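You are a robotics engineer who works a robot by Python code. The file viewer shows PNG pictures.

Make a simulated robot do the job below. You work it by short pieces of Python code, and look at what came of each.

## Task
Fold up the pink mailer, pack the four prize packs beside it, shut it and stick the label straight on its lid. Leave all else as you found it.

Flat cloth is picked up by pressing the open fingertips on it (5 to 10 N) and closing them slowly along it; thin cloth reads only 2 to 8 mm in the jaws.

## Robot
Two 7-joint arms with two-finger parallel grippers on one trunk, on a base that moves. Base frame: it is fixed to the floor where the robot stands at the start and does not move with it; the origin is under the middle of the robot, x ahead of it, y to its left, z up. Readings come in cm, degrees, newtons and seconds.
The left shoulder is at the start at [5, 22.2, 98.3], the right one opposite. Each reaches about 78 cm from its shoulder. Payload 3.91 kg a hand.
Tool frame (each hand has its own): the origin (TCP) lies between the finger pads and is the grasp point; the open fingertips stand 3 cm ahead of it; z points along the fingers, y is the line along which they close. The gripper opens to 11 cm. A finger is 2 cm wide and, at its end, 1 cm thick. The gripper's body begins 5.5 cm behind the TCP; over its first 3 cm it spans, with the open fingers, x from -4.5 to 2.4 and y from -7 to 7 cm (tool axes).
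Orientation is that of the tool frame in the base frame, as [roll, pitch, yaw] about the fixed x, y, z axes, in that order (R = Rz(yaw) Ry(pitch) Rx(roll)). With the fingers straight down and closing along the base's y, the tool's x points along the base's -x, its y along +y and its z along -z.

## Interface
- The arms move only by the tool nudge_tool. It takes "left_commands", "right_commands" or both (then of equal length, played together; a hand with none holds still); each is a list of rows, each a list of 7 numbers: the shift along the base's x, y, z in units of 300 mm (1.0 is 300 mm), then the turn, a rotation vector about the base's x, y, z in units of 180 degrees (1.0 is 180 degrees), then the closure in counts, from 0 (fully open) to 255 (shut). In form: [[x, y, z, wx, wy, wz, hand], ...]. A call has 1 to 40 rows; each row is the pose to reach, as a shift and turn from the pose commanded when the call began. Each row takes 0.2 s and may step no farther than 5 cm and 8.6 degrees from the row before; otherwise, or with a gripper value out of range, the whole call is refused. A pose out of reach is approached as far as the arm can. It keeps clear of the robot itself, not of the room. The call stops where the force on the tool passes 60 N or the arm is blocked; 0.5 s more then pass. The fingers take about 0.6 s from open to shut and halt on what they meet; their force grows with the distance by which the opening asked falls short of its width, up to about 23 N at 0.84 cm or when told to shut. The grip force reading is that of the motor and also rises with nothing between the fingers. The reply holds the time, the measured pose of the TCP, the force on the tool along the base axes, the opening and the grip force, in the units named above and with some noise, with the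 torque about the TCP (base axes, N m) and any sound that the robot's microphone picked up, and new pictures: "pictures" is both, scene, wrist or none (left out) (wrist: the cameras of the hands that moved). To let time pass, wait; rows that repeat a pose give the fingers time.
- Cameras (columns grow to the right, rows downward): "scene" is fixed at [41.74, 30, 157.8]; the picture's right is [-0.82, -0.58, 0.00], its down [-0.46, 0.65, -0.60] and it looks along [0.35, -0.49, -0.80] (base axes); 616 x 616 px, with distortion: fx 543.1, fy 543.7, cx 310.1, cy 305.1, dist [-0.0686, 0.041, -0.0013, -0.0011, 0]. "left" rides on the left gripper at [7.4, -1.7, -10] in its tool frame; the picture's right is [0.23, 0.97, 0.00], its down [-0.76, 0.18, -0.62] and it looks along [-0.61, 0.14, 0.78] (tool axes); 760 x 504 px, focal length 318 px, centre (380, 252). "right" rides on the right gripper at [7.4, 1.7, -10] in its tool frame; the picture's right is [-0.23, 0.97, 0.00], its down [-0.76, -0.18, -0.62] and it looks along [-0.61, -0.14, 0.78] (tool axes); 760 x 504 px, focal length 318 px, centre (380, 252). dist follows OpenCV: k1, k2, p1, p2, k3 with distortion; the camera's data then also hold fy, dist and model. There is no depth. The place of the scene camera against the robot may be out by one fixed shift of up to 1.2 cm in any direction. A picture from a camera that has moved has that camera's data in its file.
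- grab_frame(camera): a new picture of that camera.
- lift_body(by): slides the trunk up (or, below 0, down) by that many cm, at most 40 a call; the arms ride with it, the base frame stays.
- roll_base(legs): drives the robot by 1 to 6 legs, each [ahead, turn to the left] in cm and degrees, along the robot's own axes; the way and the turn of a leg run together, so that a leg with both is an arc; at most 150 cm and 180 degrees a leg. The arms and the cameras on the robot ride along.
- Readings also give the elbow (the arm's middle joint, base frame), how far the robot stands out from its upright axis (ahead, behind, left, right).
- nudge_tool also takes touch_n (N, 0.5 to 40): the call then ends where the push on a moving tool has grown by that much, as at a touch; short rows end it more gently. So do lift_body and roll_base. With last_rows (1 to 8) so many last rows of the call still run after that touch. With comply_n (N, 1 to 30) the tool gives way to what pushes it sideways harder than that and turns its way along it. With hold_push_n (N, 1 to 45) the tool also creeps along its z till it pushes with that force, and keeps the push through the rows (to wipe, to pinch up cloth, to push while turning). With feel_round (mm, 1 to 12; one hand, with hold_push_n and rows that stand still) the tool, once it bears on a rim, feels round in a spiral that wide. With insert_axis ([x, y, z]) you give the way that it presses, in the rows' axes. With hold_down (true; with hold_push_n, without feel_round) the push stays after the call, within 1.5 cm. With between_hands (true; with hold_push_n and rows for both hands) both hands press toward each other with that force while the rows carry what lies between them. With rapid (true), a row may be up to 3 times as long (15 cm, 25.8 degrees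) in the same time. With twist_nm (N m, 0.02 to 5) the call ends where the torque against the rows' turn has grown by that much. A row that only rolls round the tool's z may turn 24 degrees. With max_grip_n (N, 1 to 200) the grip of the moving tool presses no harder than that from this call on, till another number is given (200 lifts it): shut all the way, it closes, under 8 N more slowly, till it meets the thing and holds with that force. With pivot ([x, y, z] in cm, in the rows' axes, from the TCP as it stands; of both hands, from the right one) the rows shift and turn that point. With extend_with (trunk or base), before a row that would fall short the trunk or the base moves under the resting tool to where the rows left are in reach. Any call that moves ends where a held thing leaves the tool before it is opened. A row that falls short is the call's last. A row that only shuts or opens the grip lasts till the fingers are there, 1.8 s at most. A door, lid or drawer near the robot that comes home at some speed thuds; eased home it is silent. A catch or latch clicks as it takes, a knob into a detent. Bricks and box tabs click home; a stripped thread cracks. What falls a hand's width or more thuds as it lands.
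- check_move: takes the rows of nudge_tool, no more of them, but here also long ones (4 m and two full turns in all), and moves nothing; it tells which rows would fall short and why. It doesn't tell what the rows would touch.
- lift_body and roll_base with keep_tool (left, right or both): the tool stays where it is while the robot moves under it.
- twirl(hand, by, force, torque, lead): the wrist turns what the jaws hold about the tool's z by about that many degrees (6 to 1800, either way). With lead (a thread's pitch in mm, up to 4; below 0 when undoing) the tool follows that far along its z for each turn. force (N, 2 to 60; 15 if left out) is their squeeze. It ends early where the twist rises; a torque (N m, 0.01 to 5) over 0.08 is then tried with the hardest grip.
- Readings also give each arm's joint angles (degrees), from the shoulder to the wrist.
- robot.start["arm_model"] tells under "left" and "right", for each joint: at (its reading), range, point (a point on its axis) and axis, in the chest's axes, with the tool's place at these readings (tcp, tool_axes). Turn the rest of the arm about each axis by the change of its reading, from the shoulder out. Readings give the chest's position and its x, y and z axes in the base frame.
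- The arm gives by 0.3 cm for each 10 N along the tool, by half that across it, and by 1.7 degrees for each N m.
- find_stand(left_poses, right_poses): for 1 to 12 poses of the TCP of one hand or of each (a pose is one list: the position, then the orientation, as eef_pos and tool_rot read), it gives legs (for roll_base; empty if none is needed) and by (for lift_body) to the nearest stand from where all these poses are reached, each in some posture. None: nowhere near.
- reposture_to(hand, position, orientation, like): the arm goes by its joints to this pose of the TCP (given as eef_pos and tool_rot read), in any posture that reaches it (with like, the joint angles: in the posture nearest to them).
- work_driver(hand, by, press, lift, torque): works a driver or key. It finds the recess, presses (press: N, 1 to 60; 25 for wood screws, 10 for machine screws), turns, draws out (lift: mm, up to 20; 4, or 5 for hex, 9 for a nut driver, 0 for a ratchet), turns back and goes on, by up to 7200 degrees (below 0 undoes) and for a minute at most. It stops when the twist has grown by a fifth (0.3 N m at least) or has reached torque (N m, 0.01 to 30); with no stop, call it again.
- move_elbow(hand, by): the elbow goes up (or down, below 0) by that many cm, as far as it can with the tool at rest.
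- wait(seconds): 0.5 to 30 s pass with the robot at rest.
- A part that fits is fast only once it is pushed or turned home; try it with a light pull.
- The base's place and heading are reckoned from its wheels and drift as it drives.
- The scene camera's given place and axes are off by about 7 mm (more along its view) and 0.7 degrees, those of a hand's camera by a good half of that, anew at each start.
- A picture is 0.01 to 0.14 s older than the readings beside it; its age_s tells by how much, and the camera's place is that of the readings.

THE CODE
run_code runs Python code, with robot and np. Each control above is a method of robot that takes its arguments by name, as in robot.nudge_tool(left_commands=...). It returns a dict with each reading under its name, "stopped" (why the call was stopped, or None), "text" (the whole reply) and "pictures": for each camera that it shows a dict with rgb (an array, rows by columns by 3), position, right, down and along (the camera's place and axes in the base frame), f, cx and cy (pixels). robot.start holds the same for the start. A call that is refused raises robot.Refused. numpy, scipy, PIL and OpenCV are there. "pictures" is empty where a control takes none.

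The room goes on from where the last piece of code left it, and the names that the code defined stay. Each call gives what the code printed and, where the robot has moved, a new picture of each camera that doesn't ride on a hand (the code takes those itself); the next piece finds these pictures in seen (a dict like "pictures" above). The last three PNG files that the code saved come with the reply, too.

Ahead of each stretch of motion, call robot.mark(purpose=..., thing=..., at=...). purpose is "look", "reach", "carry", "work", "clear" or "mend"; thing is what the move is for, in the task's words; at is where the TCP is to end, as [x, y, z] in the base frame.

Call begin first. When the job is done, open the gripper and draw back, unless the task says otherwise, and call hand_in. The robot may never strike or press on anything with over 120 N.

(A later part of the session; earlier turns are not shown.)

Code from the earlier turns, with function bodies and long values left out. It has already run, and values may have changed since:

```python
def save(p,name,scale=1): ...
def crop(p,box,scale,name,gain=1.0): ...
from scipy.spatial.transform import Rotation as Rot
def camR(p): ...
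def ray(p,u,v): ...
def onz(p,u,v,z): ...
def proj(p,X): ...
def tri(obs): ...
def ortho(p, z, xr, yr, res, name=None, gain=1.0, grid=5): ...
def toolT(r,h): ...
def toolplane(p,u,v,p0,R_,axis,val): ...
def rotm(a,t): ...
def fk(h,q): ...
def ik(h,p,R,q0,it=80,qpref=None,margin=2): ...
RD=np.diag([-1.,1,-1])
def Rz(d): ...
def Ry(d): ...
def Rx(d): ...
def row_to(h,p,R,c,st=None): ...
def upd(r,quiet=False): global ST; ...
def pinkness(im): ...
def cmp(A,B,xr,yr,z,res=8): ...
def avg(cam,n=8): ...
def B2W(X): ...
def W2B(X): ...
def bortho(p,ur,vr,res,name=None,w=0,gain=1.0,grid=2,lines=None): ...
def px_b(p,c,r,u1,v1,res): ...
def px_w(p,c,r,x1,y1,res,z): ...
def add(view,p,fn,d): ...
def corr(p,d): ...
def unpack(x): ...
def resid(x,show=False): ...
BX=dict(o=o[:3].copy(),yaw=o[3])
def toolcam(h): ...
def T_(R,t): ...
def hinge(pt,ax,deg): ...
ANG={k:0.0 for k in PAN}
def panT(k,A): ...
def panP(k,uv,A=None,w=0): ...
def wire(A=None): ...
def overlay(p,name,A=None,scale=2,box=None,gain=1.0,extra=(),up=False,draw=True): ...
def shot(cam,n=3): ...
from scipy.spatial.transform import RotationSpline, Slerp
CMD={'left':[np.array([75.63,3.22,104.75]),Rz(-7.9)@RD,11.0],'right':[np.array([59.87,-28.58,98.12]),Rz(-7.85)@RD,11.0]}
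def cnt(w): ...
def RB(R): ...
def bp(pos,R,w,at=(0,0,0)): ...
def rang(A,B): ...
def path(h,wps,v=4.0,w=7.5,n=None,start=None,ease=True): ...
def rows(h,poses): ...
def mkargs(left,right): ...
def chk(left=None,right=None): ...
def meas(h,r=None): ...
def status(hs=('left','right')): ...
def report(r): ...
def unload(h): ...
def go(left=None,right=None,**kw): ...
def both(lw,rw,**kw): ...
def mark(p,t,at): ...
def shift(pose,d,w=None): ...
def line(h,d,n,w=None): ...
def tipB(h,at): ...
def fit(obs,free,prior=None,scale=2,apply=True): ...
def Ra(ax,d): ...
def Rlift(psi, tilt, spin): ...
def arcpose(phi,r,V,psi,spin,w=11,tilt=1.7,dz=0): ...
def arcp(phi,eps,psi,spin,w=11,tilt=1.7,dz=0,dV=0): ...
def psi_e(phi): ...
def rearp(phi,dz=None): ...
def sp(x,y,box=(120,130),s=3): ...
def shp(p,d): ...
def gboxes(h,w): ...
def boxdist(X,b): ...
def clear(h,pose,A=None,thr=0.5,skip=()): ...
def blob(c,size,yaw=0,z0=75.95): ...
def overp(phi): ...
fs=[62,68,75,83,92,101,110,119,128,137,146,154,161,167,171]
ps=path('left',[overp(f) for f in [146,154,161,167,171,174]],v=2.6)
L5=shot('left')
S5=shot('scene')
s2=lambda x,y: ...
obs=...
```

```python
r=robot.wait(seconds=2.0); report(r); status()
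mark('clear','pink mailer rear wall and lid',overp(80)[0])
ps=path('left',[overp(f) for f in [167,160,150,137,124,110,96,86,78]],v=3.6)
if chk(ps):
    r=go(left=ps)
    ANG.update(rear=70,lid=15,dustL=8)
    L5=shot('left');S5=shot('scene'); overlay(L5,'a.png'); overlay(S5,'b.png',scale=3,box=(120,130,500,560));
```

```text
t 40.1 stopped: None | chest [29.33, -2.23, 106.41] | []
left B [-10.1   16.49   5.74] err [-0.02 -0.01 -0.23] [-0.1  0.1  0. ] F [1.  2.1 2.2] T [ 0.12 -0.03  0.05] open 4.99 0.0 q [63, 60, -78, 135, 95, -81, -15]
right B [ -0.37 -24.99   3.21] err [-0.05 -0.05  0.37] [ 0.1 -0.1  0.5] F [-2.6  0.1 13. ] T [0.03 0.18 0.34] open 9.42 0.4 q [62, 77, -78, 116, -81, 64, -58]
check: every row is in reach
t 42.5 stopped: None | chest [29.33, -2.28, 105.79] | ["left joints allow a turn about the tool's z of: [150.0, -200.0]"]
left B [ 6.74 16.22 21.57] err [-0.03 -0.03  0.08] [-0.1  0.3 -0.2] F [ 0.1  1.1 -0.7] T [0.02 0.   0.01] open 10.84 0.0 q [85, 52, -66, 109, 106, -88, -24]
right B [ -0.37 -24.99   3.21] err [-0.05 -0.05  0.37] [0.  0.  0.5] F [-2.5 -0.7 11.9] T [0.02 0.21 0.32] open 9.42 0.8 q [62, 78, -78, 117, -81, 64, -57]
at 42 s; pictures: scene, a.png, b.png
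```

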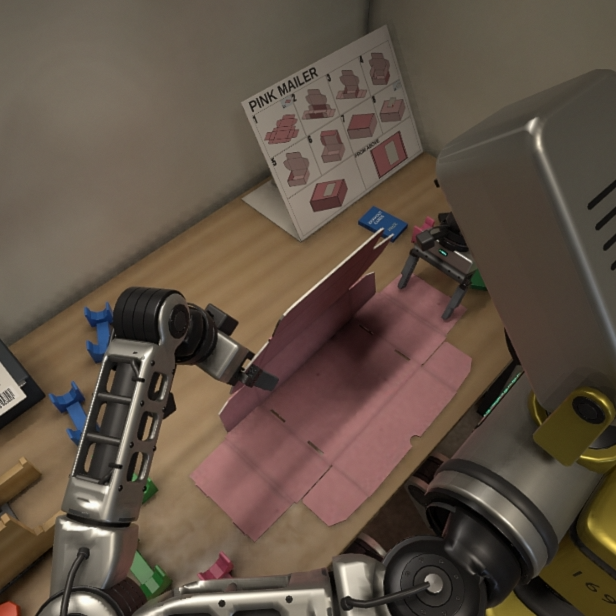

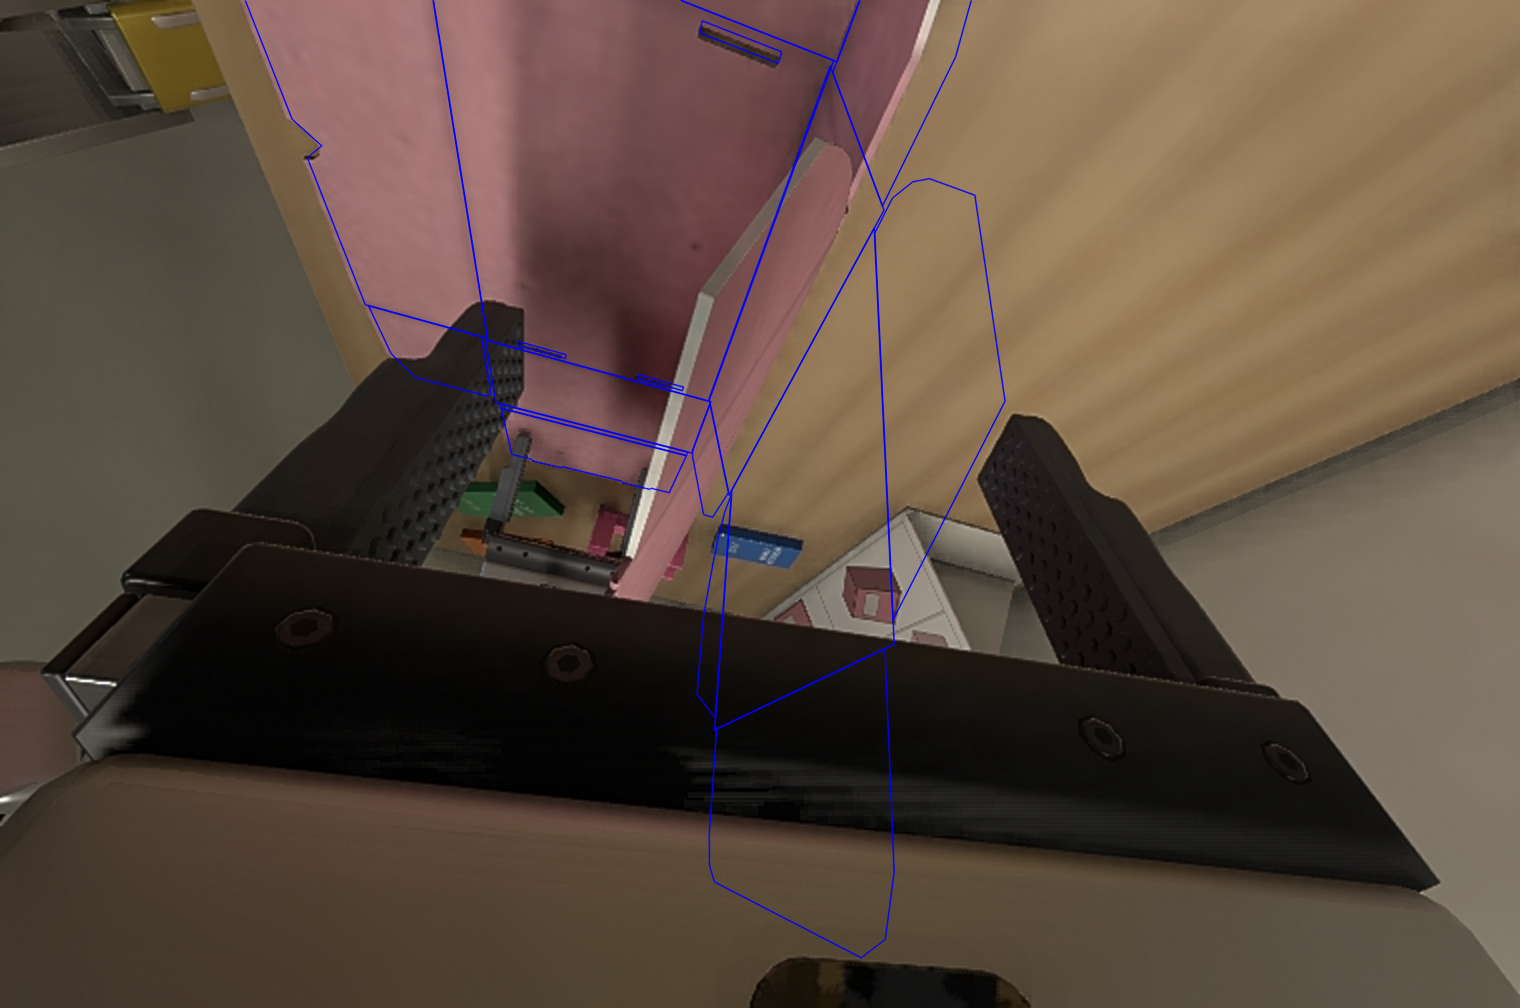

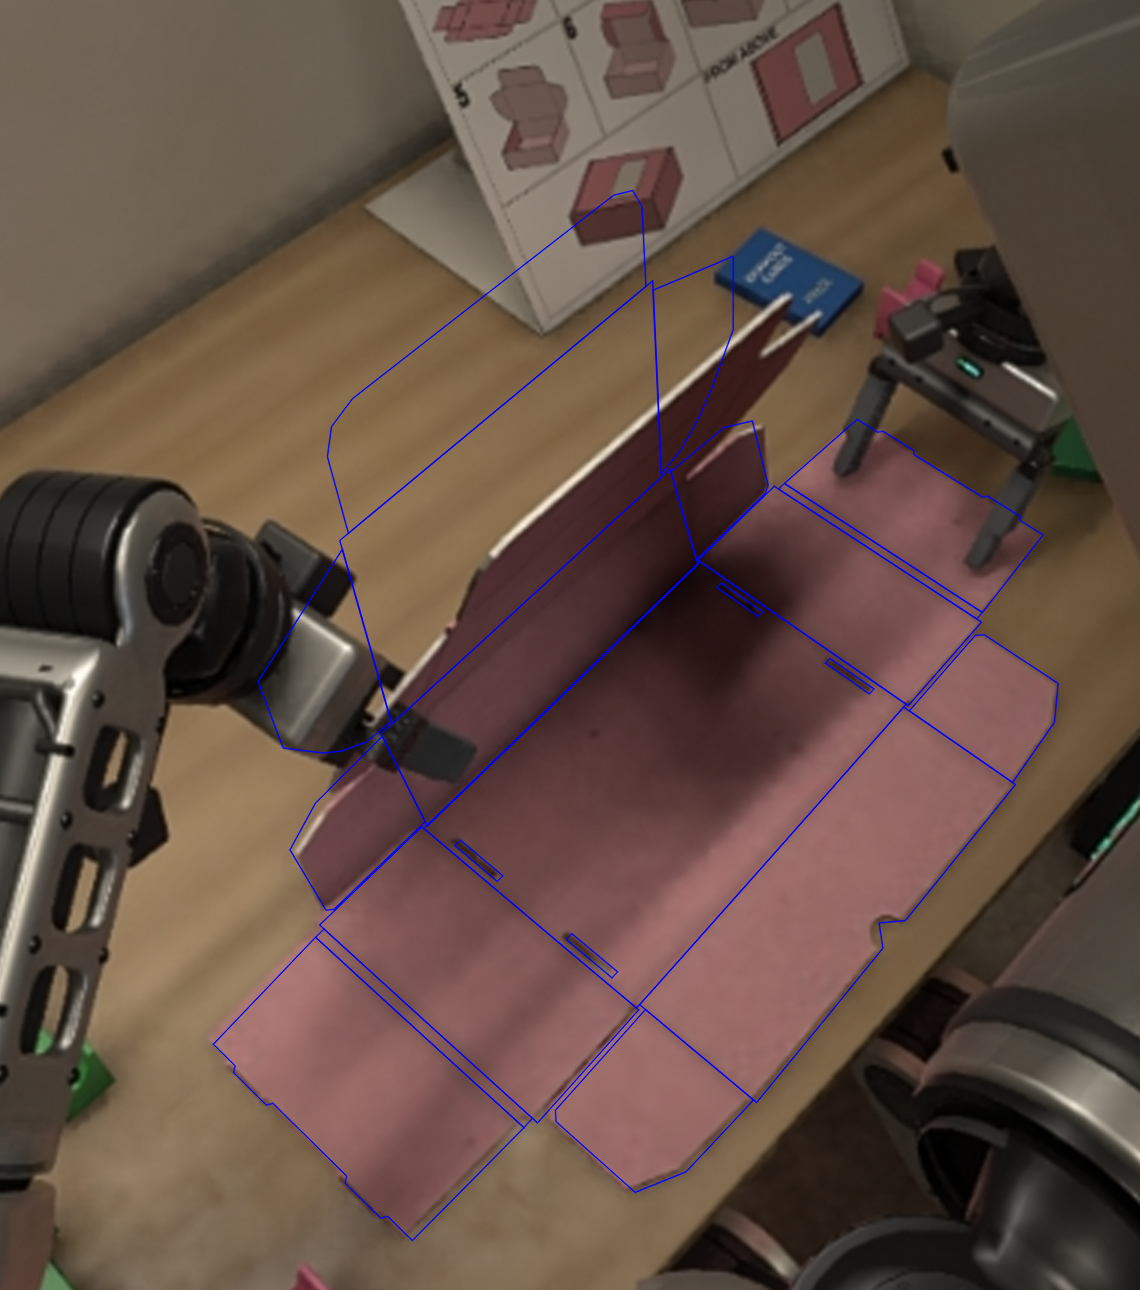

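```python
obs=[(S5,'inL',(-7.3,28.41),sp(408,1236),3),(S5,'inL',(7.3,28.41),sp(213,1040),3),(S5,'inR',(7.3,-28.41),sp(862,421),3),(S5,'efR',(-13.9,-19.5),sp(1056,686),3),(S5,'efL',(-13.9,19.5),sp(631,1188),3),
(S5,'dustR',(28.07,-18.08),sp(821,316),3),(S5,'dustR',(30.4,-11.25),sp(762,357),3),(S5,'erR',(13.9,-19.5),sp(762,429),3),(S5,'erL',(13.9,19.5),sp(297,852),3),(S5,'erR',(15.45,-12.05),sp(689,479),3),
(L5,'base',(4.17,11.7),(739,49)),(L5,'dustL',(28.07,18.08),(698,293)),(L5,'dustL',(22.5,18.1),(815,138)),(L5,'erL',(15.45,12.05),(843,205))]
ANG.update(rear=80,lid=28)
fit(obs,['u','v','yaw','rear','lid','dustL'])
overlay(L5,'a.png');overlay(S5,'b.png',scale=3,box=(120,130,500,560));
```

```text
fit {'u': 0.01, 'v': -0.15, 'yaw': -0.42, 'rear': 80.8, 'lid': 26.51, 'dustL': 7.21} res [0.7, -0.2, 0.0, -0.6, -0.4, -0.7, 1.3, -0.7, 0.7, 0.4, 1.7, -1.9, 0.1, 0.2, 2.7, -1.1, 2.4, 1.1, 1.0, -0.3, 1.4, -1.1, 0.4, -0.1, -0.2, -0.7, 1.2, 0.2]
at 42 s; pictures: a.png, b.png
```

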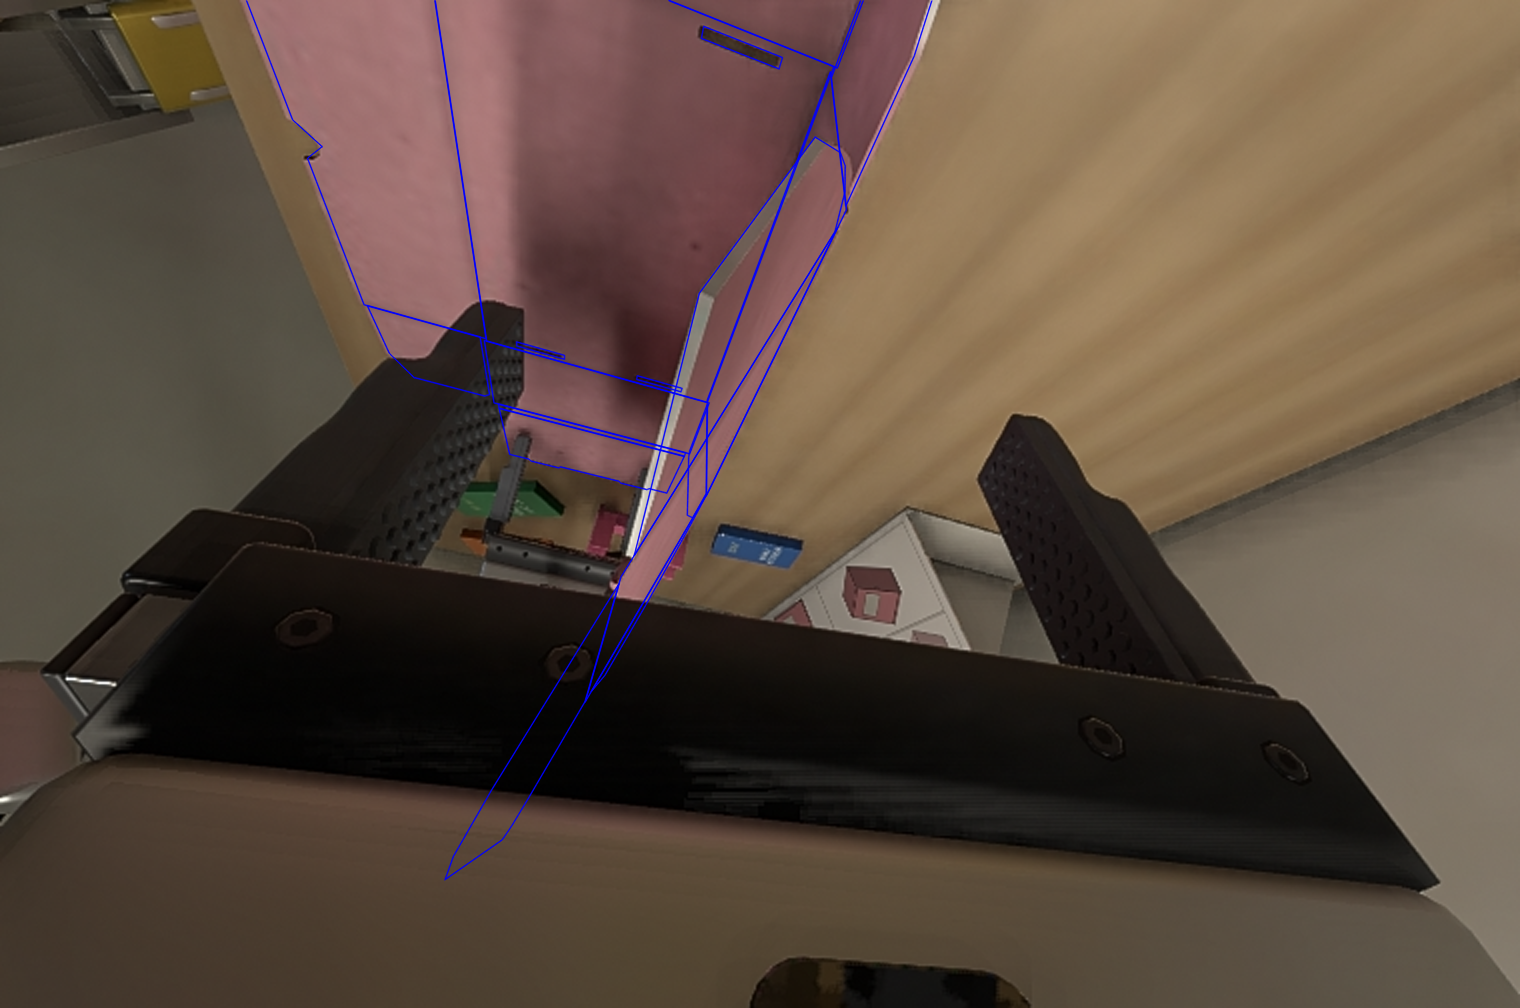

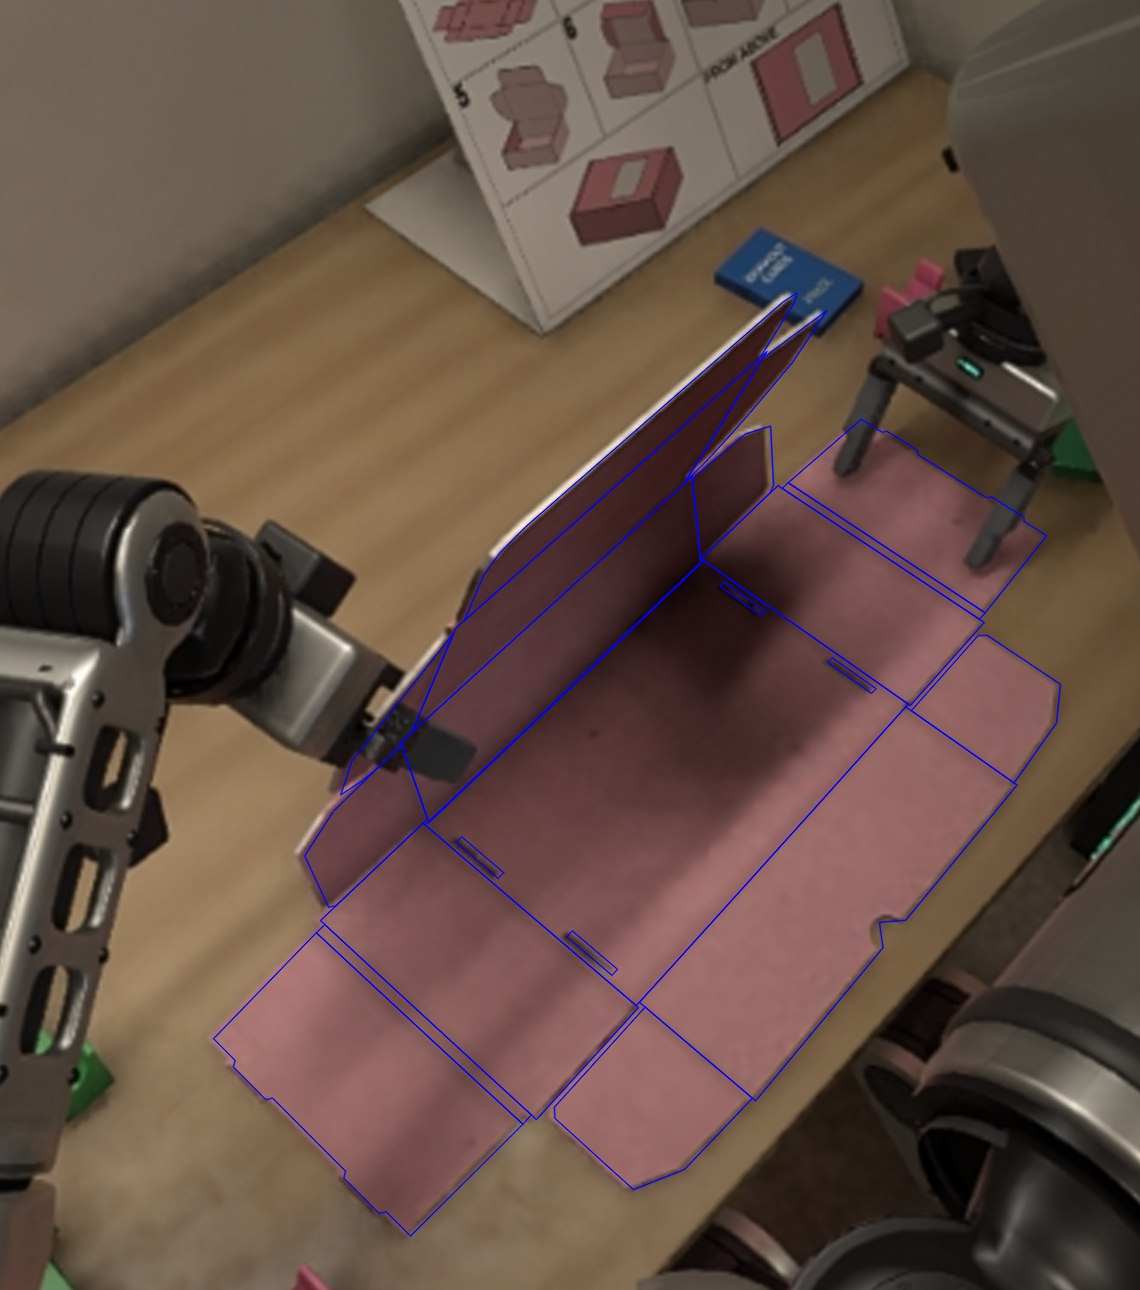

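```python
def lidgrip(rear,lid,w,spin=45,uv=(25.5,15.8),dust=0):
    A=dict(ANG,rear=rear,lid=lid,dustL=dust); T=panT('dustL',A)
    c,s=np.cos(np.radians(spin)),np.sin(np.radians(spin))
    z=np.array([-c,-s,0]); y=np.array([0,0,-1.]); x=np.cross(y,z)
    R=T[:3,:3]@np.c_[x,y,z]
    return bp(panP('dustL',uv,A,w=-0.075)[0],R,w)
g0=lidgrip(80.8,26.5,2.5,dust=7.2)
print(g0[1].round(2),CMD['left'][1].round(2))
a=path('left',[g0],v=2.5,w=6)
for q in a: print(W2B(q[0]).round(1),round(q[2],1),clear('left',q))
seq=[lidgrip(80.8,26.5,0,dust=7.2)]+[lidgrip(r_,l_,0,dust=d_) for r_,l_,d_ in [(83,18,4),(85,8,1),(86,-2,-1),(87,-12,-3),(88,-20,-4),(88,-26,-4)]]
chk(a+seq)
```

```text
[[ 0.2   0.96  0.22]
 [ 0.68  0.03 -0.73]
 [-0.7   0.3  -0.65]] [[ 0.01  1.   -0.04]
 [ 0.91 -0.02 -0.42]
 [-0.42 -0.03 -0.91]]
[ 6.6 16.4 21.1] 10.3 
[ 6.4 16.3 20.4] 9.0 
[ 6.2 16.2 19.6] 7.5 
[ 6.1 16.  18.8] 6.0 
[ 5.9 15.9 18. ] 4.5 
[ 5.7 15.8 17.3] 3.2 
[ 5.6 15.8 16.9] 2.5 
check: every row is in reach
at 42 s; pictures: scene
```

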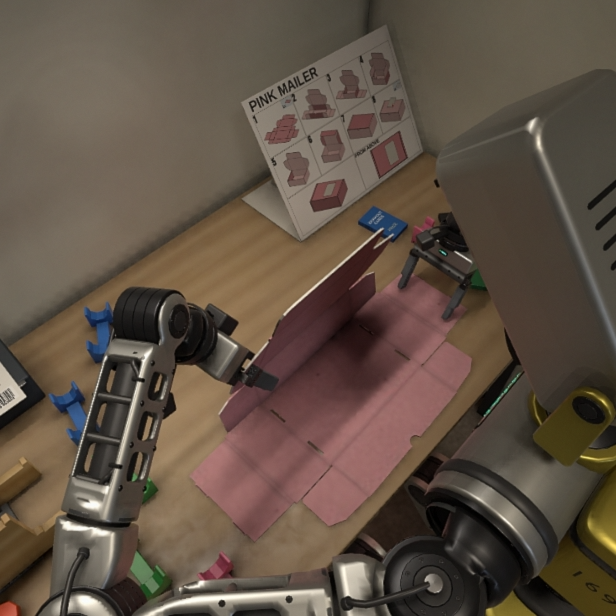

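```python
mark('reach','pink mailer lid',g0[0])
r=go(left=a+[lidgrip(80.8,26.5,0,dust=7.2)]*2)
seq=[shift(lidgrip(r_,l_,0,dust=d_),[0,0,dz]) for r_,l_,d_,dz in [(82,20,5,0.02),(83,12,3,0.04),(84,4,1,0.06),(85,-4,-1,0.08),(85,-12,-3,0.1),(85,-19,-4,0.1),(85,-24,-4,0.1)]]
mark('work','pink mailer lid',seq[-1][0])
r=go(left=path('left',seq,w=7))
ANG.update(rear=85,lid=-24,dustL=-4)
L5=shot('left');S5=shot('scene'); overlay(L5,'a.png'); overlay(S5,'b.png',scale=3,box=(120,130,500,560));
```

```text
t 45.5 stopped: None | chest [29.37, -2.24, 105.82] | ["left joints allow a turn about the tool's z of: [130.0, -210.0]"]
left B [ 5.76 15.77 16.88] err [ 0.11 -0.   -0.01] [-0.1  0.1 -0. ] F [-0.5  2.2  1.2] T [0.12 0.02 0.01] open 0.25 22.2 q [64, 70, -62, 127, 97, -49, -38]
right B [ -0.19 -24.84   3.21] err [-0.05 -0.05  0.37] [-0.  -0.1  0.3] F [-2.  -1.6 13.3] T [0.01 0.21 0.23] open 9.42 0.2 q [62, 78, -78, 117, -81, 64, -57]
t 47.5 stopped: None | chest [29.42, -2.13, 105.91] | ["left joints allow a turn about the tool's z of: [130.0, -230.0]"]
left B [13.76 15.74 16.36] err [ 0.15 -0.05  0.09] [-0.1 -0.4 -0.1] F [ 2.5  2.5 -0.1] T [ 0.2  -0.36  0.06] open 0.25 23.0 q [74, 38, -65, 69, 127, -96, -47]
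right B [ -0.2  -24.82   3.21] err [-0.05 -0.03  0.37] [-0.  -0.1  0.4] F [-2.1 -1.  12.9] T [-0.01  0.24  0.31] open 9.42 0.7 q [62, 78, -78, 116, -81, 64, -57]
at 48 s; pictures: scene, a.png, b.png
```

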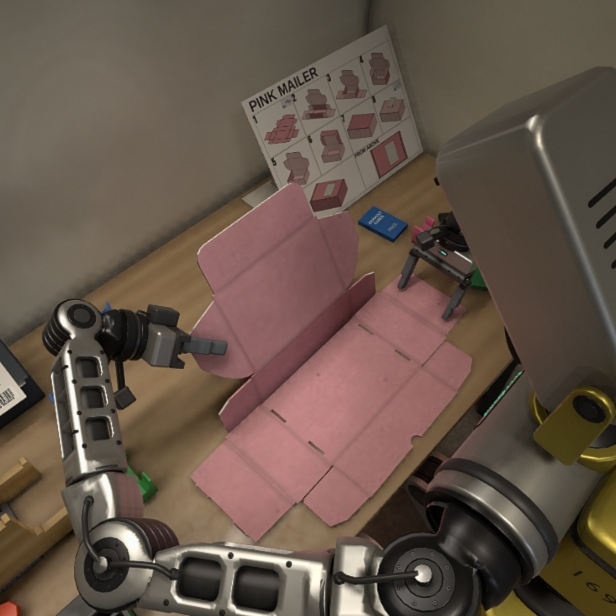

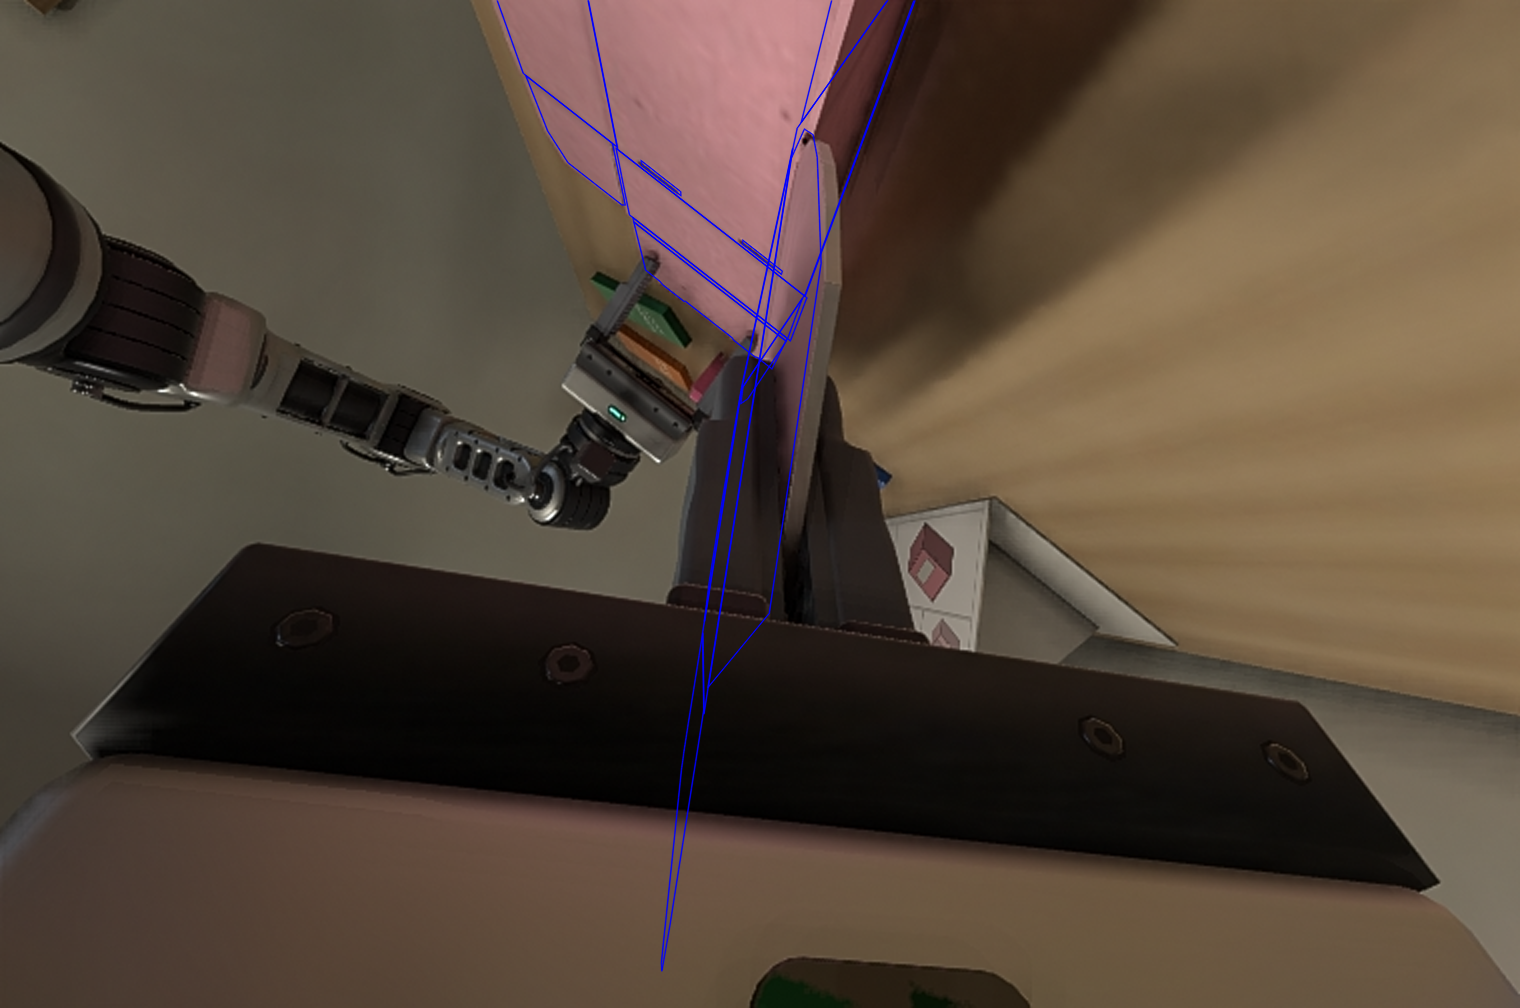

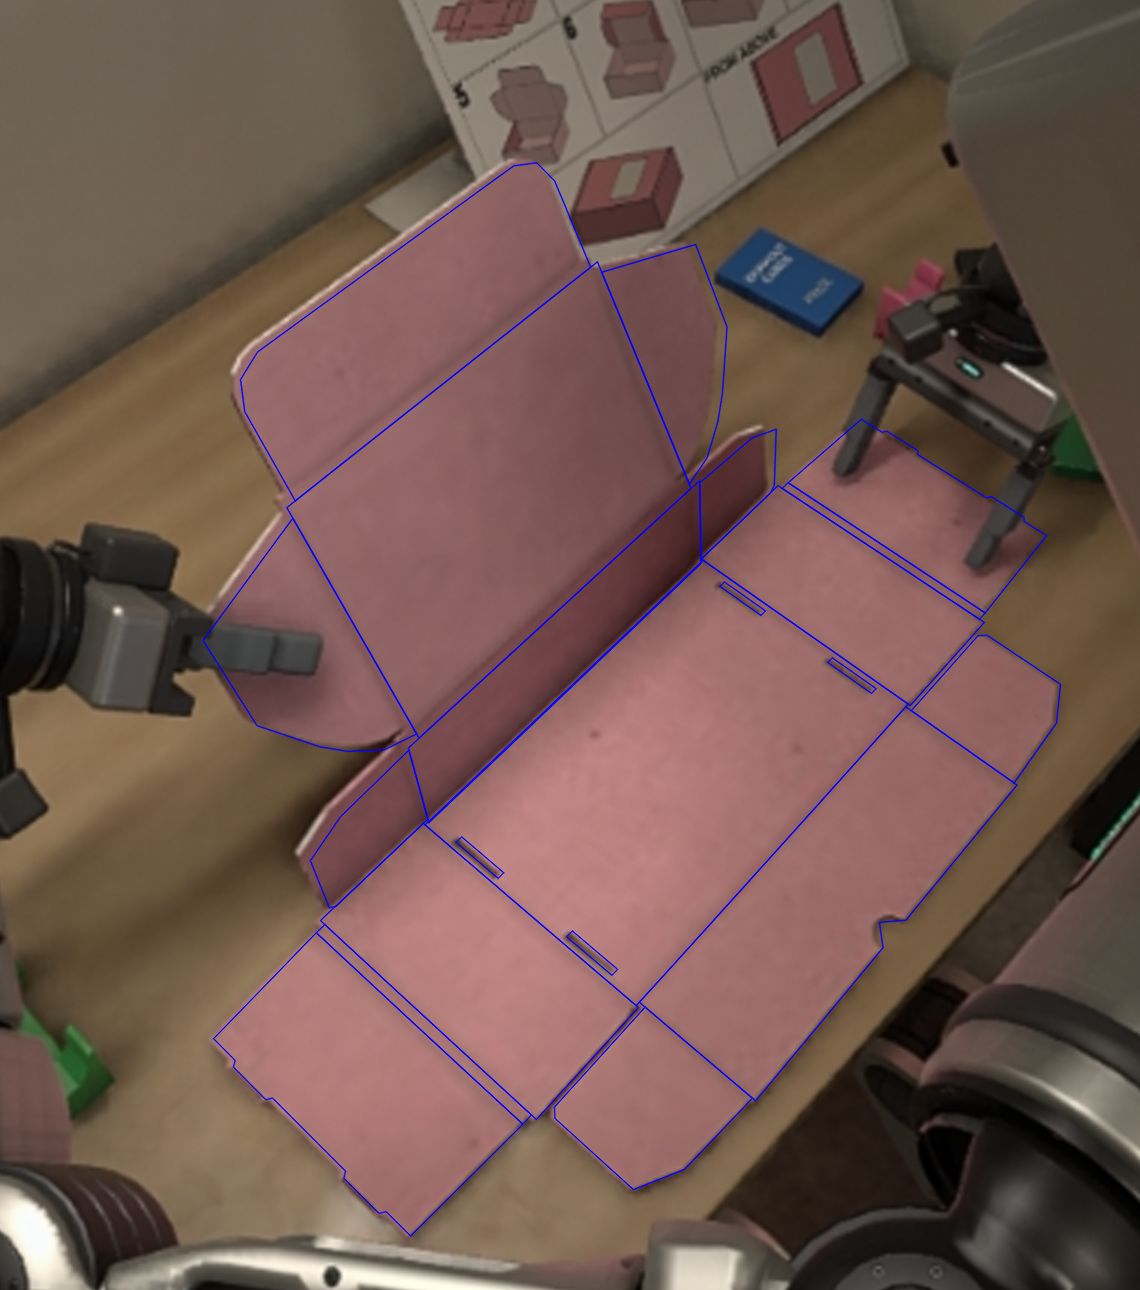

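```python
seq=[shift(lidgrip(r_,l_,w_,dust=d_),[0,0,dz]) for r_,l_,d_,dz,w_ in [(84,-19,-3,0.1,0),(83,-12,-2,0.08,0),(82,-5,-1,0.06,0),(81,0,0,0.05,3),(81,2,0,0.05,7)]]
mark('clear','pink mailer lid',seq[-1][0])
r=go(left=seq+[seq[-1]])
ANG.update(rear=78,lid=3,dustL=0)
L5=shot('left');S5=shot('scene'); overlay(L5,'a.png'); overlay(S5,'b.png',scale=3,box=(120,130,500,560));
```

```text
t 48.8 stopped: None | chest [29.39, -2.12, 105.41] | ["left joints allow a turn about the tool's z of: [130.0, -240.0]"]
left B [10.23 15.81 17.53] err [-0.05  0.01  0.04] [ 0.1  0.3 -0.2] F [ 0.5 -0.2 -0.7] T [-0.    0.04  0.01] open 7.0 0.1 q [73, 53, -64, 97, 118, -76, -45]
right B [ -0.19 -24.85   3.21] err [-0.05 -0.06  0.37] [ 0.1 -0.1  0.2] F [-2.2 -1.5 13. ] T [0.04 0.2  0.25] open 9.42 0.2 q [62, 78, -78, 117, -81, 65, -57]
at 49 s; pictures: scene, a.png, b.png
```

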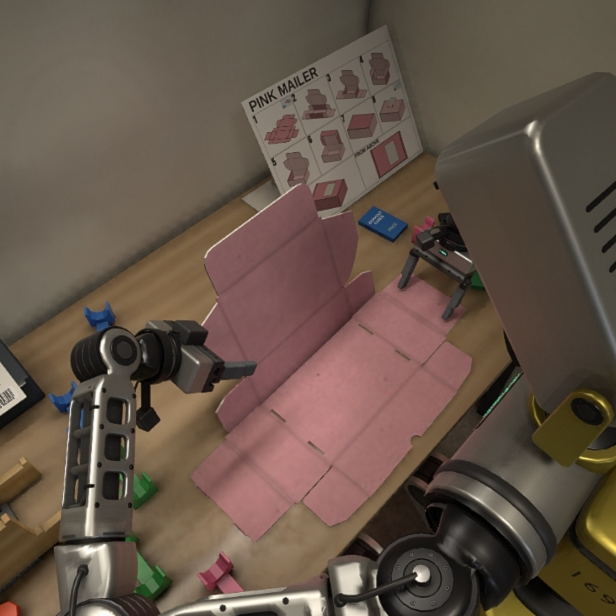

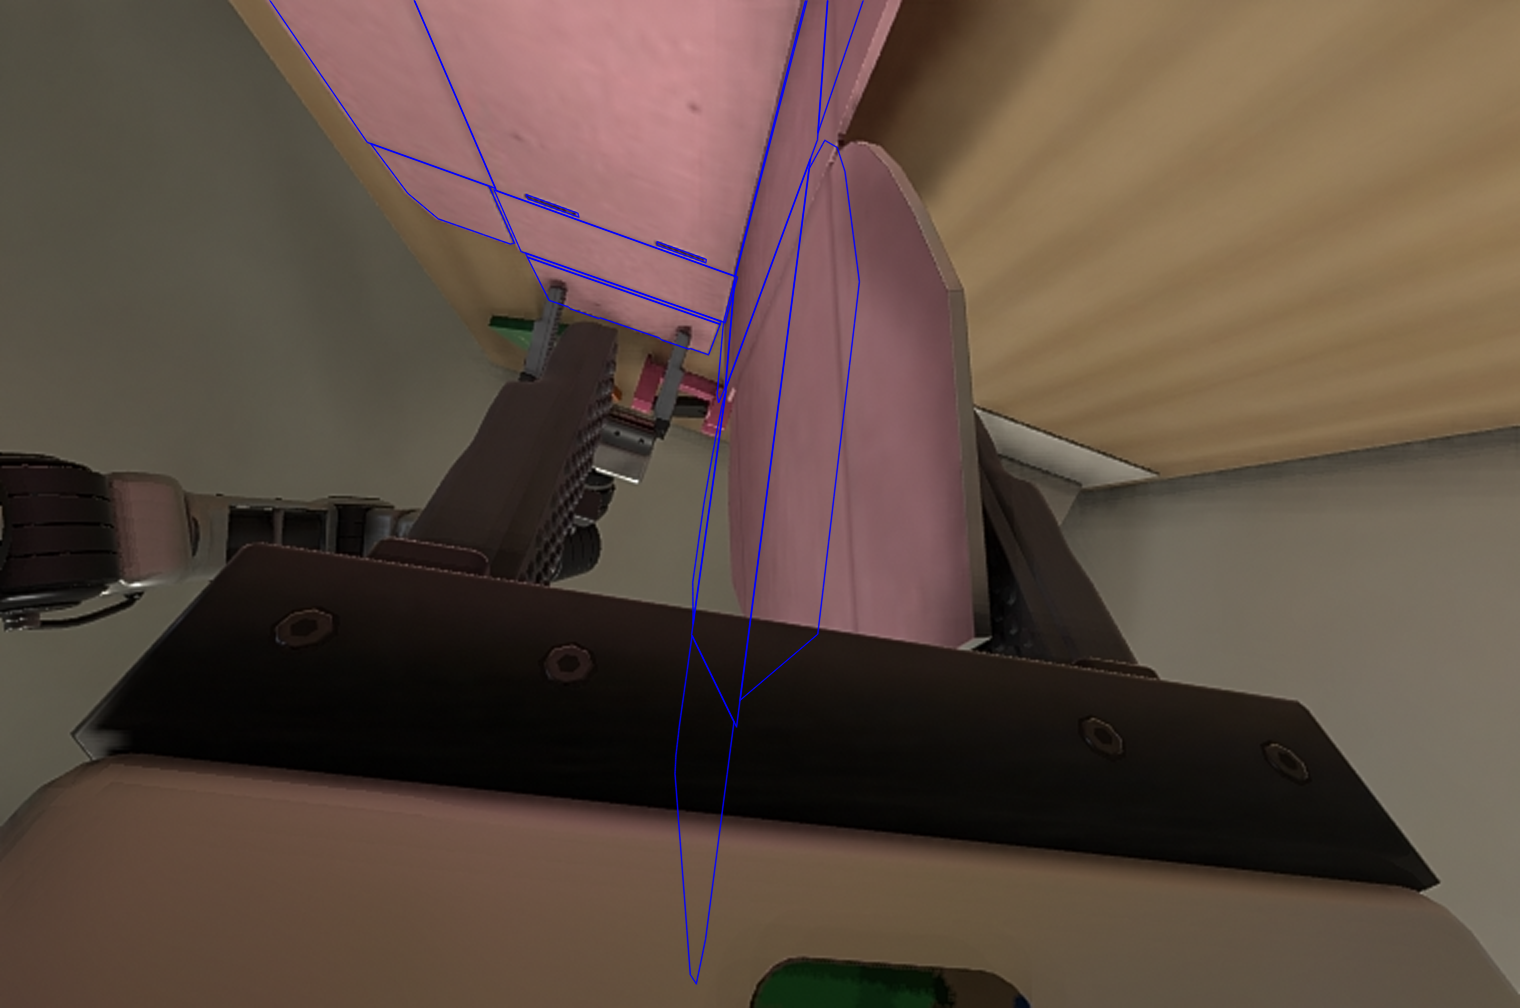

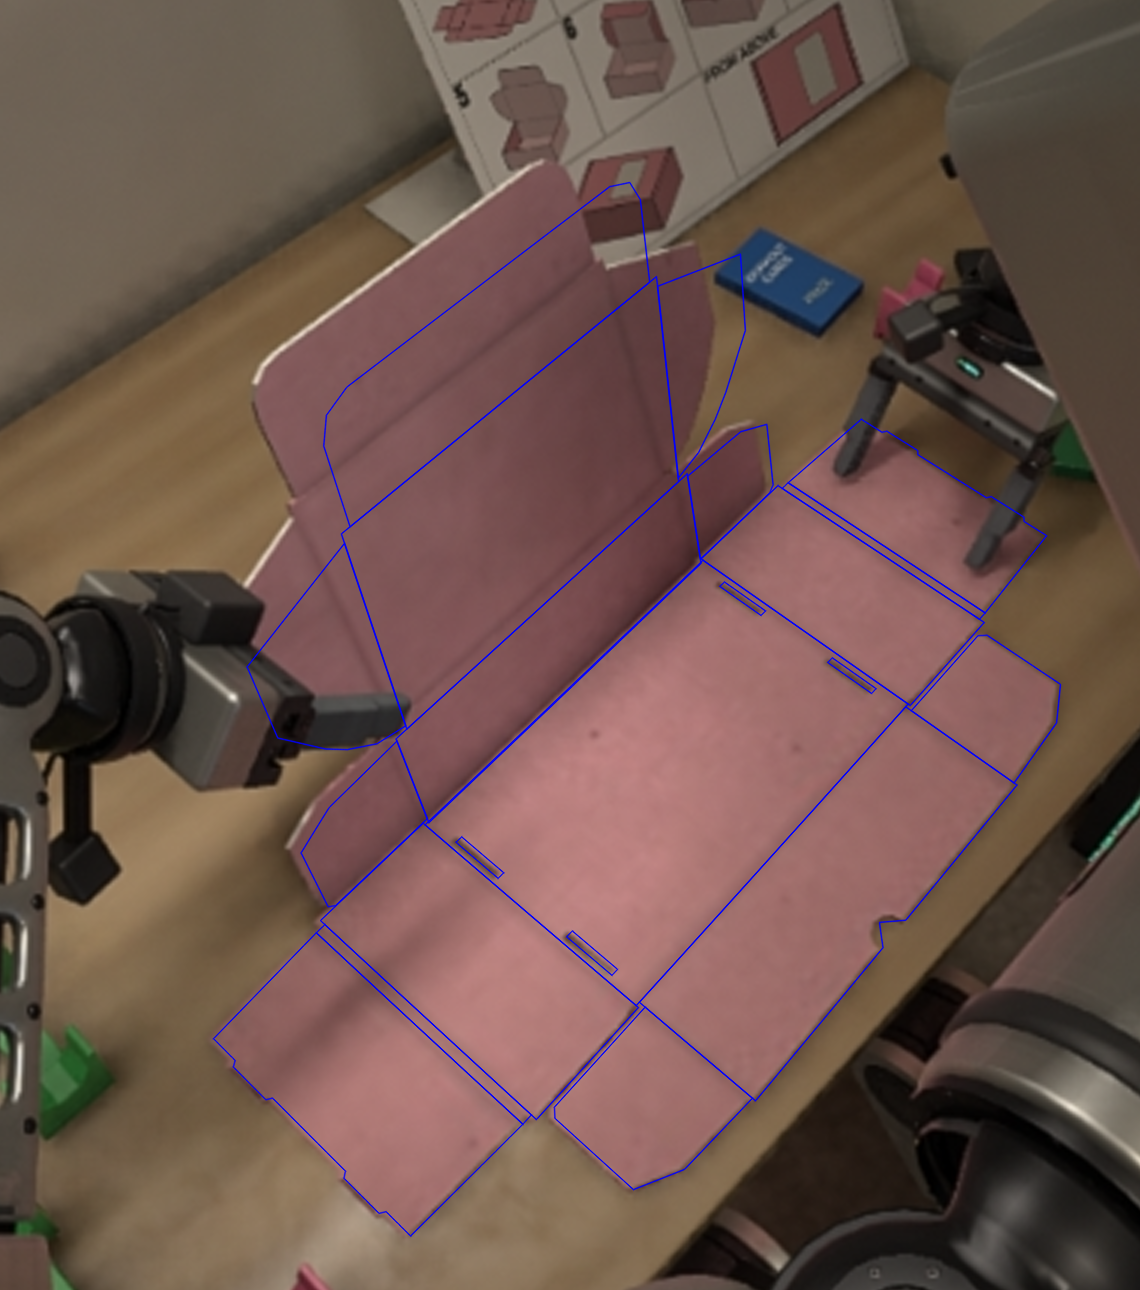

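```python
obs=[(S5,'dustR',(28.07,-18.08),sp(696,245),3),(S5,'dustR',(30.4,-11.25),sp(606,268),3),(S5,'erR',(13.9,-19.5),sp(755,426),3),(S5,'erL',(13.9,19.5),sp(290,848),3),(S5,'dustL',(30.4,11.25),sp(293,520),3),
(L5,'dustL',(22.5,18.1),(947,291)),(L5,'erL',(15.45,12.05),(838,135))]
fit(obs,['rear','lid','dustL'])
def tipverts(w,g=0):
    ys={0:[-w/2-0.9,w/2+0.9],1:[w/2,w/2+0.9],-1:[-w/2-0.9,-w/2]}[g]
    return np.array([(x,y,3.0) for x in (-0.94,0.94) for y in ys])
def push(k,uv,A,R,w=0,g=0,gap=0,side=-1,soft=0.35):
    "finger tip bears on panel k at uv, on its outer (-1) or inner (+1) face"
    n=panT(k,A)[:3,2]*side; C=panP(k,uv,A,w=-0.15 if side<0 else 0)[0]
    V=tipverts(w,g)@R.T; d=V@n; wt=np.exp(-(d-d.min())/soft); v=(wt@V)/wt.sum(); v=v+n*(d.min()-v@n)
    return (B2W(C-v+n*gap),RB(R),w)
def Rlean(yaw,lean):
    "closing along U when yaw=0; camera on the +V side; hand leans to +V by lean; yaw turns it about W"
    return Rz(yaw)@Rx(-lean)@Rz(-90)@RD
print(Rlean(0,35).round(2))
A=dict(ANG,rear=68)
spec=[(0,1.2,68,0,38),(0,0,69,0,38),(20,0,74,5,36),(45,0,76,12,33),(70,0,74,20,30),(95,0,70,28,28),(120,0,66,35,28),(146,0,64,40,28)]
sw=[push('erL',(11.3,17.6),dict(A,erL=e,rear=r_),Rlean(y,l),gap=g) for e,g,r_,y,l in spec]
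c=tuple(CMD['left']); zt=c[1][:,2]
out=(c[0]-zt*5+Rz(BX['yaw'])@np.array([1.5,2,-3]),Slerp([0,1],Rot.from_matrix([c[1],sw[0][1]]))(0.3).as_matrix(),6)
pre=shift(sw[0],[0.5,3.5,3],1)
a=path('left',[out,pre,sw[0]],v=3.5)
for q in a: print(W2B(q[0]).round(1),round(q[2],1),clear('left',q,A))
for (e,g,r_,y,l),q in zip(spec,sw): print(e,W2B(q[0]).round(1),clear('left',q,dict(A,erL=e,rear=r_),thr=1.0))
chk(a+sw)
```

```text
fit {'rear': 73.7, 'lid': -4.56, 'dustL': 4.21} res [0.3, -2.0, 0.3, -0.3, 1.9, -1.5, 1.7, 0.0, 1.1, -1.8, 0.1, 2.0, 0.1, 0.3]
[[-0.    1.    0.  ]
 [ 0.82  0.   -0.57]
 [-0.57 -0.   -0.82]]
[11.  17.5 17.8] 6.9 f+/dustL:-0.4 f+b/dustL:-0.6
[12.  20.3 18. ] 6.4 f+/dustL:0.1
[12.2 21.8 17.6] 5.5 
[12.  22.7 14.6] 3.9 
[11.9 23.2 10.5] 2.1 
[11.8 23.3  7.3] 0.9 
[11.5 21.4  5.5] 0.2 
[11.3 19.9  4.7] 0.0 f-/erL:0.5 f-b/erL:-0.2 cam/green2:0.2
0 [11.3 19.9  4.7] f-/erL:0.5 f-b/erL:-0.2 cam/green2:0.2
0 [10.2 19.8  5.2] f+/erL:0.2 f+b/erL:0.1 f-/erL:-0.4 f-b/erL:-0.2 cam/green2:0.6
20 [ 7.8 19.7  5.7] f+/erL:0.8 f+b/erL:0.7 f-/erL:-0.0 f-b/erL:-0.2
45 [ 5.4 18.6  6.3] f+/erL:0.8 f-/erL:0.1 f-b/erL:-0.0
70 [ 3.8 16.5  6.8] f+/erL:0.7 f-/erL:0.1 f-b/erL:0.5
95 [ 3.4 14.   7.3] f+/erL:0.5 f-/erL:0.2
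120 [ 3.7 11.4  7.3] f+/erL:0.2 f-/erL:0.1
146 [4.7 9.  6.7] f+/erL:0.1 f-/erL:0.3
check: every row is in reach
at 49 s; pictures: scene
```

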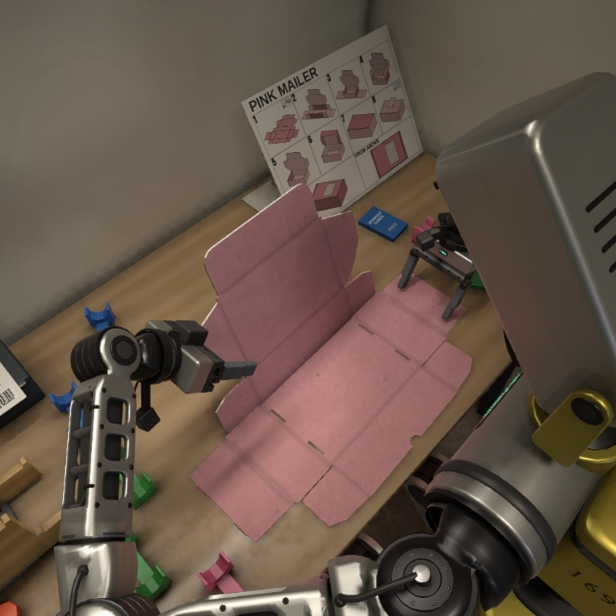

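```python
def Rlean(yaw,lean,back=0):
    return Rz(yaw)@Ry(back)@Rx(-lean)@Rz(-90)@RD
A=dict(ANG,rear=70)
spec=[(0,1.2,70,-5,27,14,18.2),(0,0,70,-5,27,14,18.2),(20,0,75,3,27,8,18),(45,0,77,12,27,2,17.8),(70,0,75,20,27,0,17.6),(95,0,71,28,27,0,17.6),(120,0,67,35,27,0,17.6),(146,0,65,40,27,0,17.6)]
sw=[push('erL',(11.3,v_),dict(A,erL=e,rear=r_),Rlean(y,l,b_),gap=g) for e,g,r_,y,l,b_,v_ in spec]
out=(c[0]-zt*4+Rz(BX['yaw'])@np.array([1.5,3,-2]),Slerp([0,1],Rot.from_matrix([c[1],sw[0][1]]))(0.3).as_matrix(),6.5)
pre=shift(sw[0],[0.5,3.0,4],1)
a=path('left',[out,pre,sw[0]],v=3.5)
for q in a: print(W2B(q[0]).round(1),round(q[2],1),clear('left',q,A,thr=1.5))
for (e,g,r_,*_),q in zip(spec,sw): print(e,W2B(q[0]).round(1),clear('left',q,dict(A,erL=e,rear=r_),thr=1.5))
chk(a+sw)
```

```text
[10.9 17.6 17.9] 7.0 f+/dustL:-0.3 f+b/dustL:-0.6
[11.8 20.5 18.3] 6.8 f+/dustL:0.6 f+b/dustL:1.4
[12.2 21.8 18.1] 6.2 f+/dustL:1.4
[12.3 22.3 15.4] 4.4 
[12.4 22.6 11.3] 2.0 
[12.4 22.5  8.1] 0.7 f-/erL:1.3
[12.1 20.9  6. ] 0.2 body/dustL:1.4 f-/erL:0.9 f-b/erL:1.2
[11.9 19.7  5. ] 0.0 body/dustL:0.8 body2/dustL:1.2 f-/erL:1.1 f-b/erL:0.5
0 [11.9 19.7  5. ] body/dustL:0.8 body2/dustL:1.2 f-/erL:1.1 f-b/erL:0.5
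0 [10.8 19.7  5.4] body/dustL:0.7 body2/dustL:1.1 f+/erL:0.8 f+b/erL:0.8 f-/erL:-0.1 f-b/erL:-0.2
20 [ 8.1 19.7  6. ] body/dustL:1.0 f+/erL:0.9 f+b/erL:1.0 f-/erL:0.1 f-b/erL:-0.3
45 [ 5.3 18.5  6.5] body/dustL:0.6 f+/erL:0.8 f+b/erL:1.2 f-/erL:0.1 f-b/erL:-0.0
70 [ 3.8 16.4  6.9] f+/erL:0.7 f+b/erL:1.3 f-/erL:0.1 f-b/erL:0.4
95 [ 3.3 14.   7.3] f+/erL:0.5 f-/erL:0.2 f-b/erL:1.0
120 [ 3.7 11.4  7.3] f+/erL:0.2 f-/erL:0.1
146 [4.6 8.9 6.7] f+/erL:0.1 f-/erL:0.3
check: every row is in reach
at 49 s; pictures: scene
```

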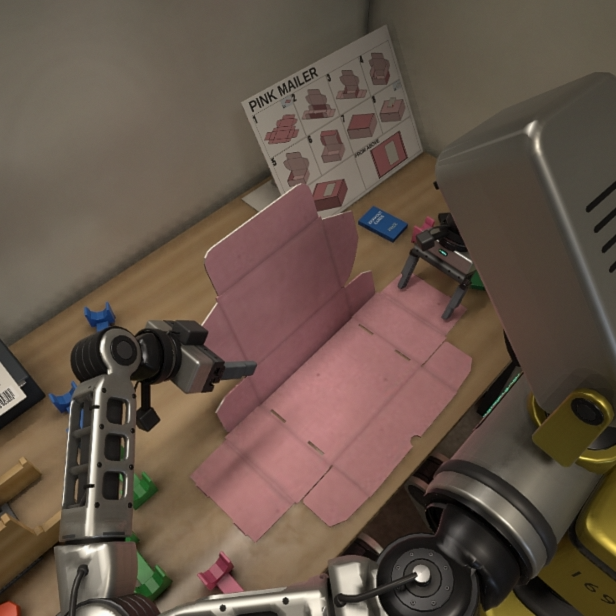

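```python
mark('reach','pink mailer ear',sw[0][0])
r=go(left=a)
ANG.update(rear=70)
L5=shot('left');S5=shot('scene'); overlay(L5,'a.png'); overlay(S5,'b.png',scale=3,box=(120,130,500,560));
```

```text
t 50.8 stopped: None | chest [29.35, -2.12, 105.61] | ["left joints allow a turn about the tool's z of: [110.0, -230.0]"]
left B [11.83 19.75  4.98] err [-0.11  0.05  0.01] [-0.3  0.2  0. ] F [-0.   0.2  0.1] T [0.01 0.02 0.  ] open 0.01 18.4 q [69, 45, -73, 82, 106, -86, -56]
right B [ -0.19 -24.85   3.21] err [-0.05 -0.06  0.37] [ 0.1 -0.1  0.2] F [-2.4 -1.2 12.9] T [0.03 0.21 0.24] open 9.42 0.8 q [62, 78, -78, 117, -81, 64, -57]
at 51 s; pictures: scene, a.png, b.png
```

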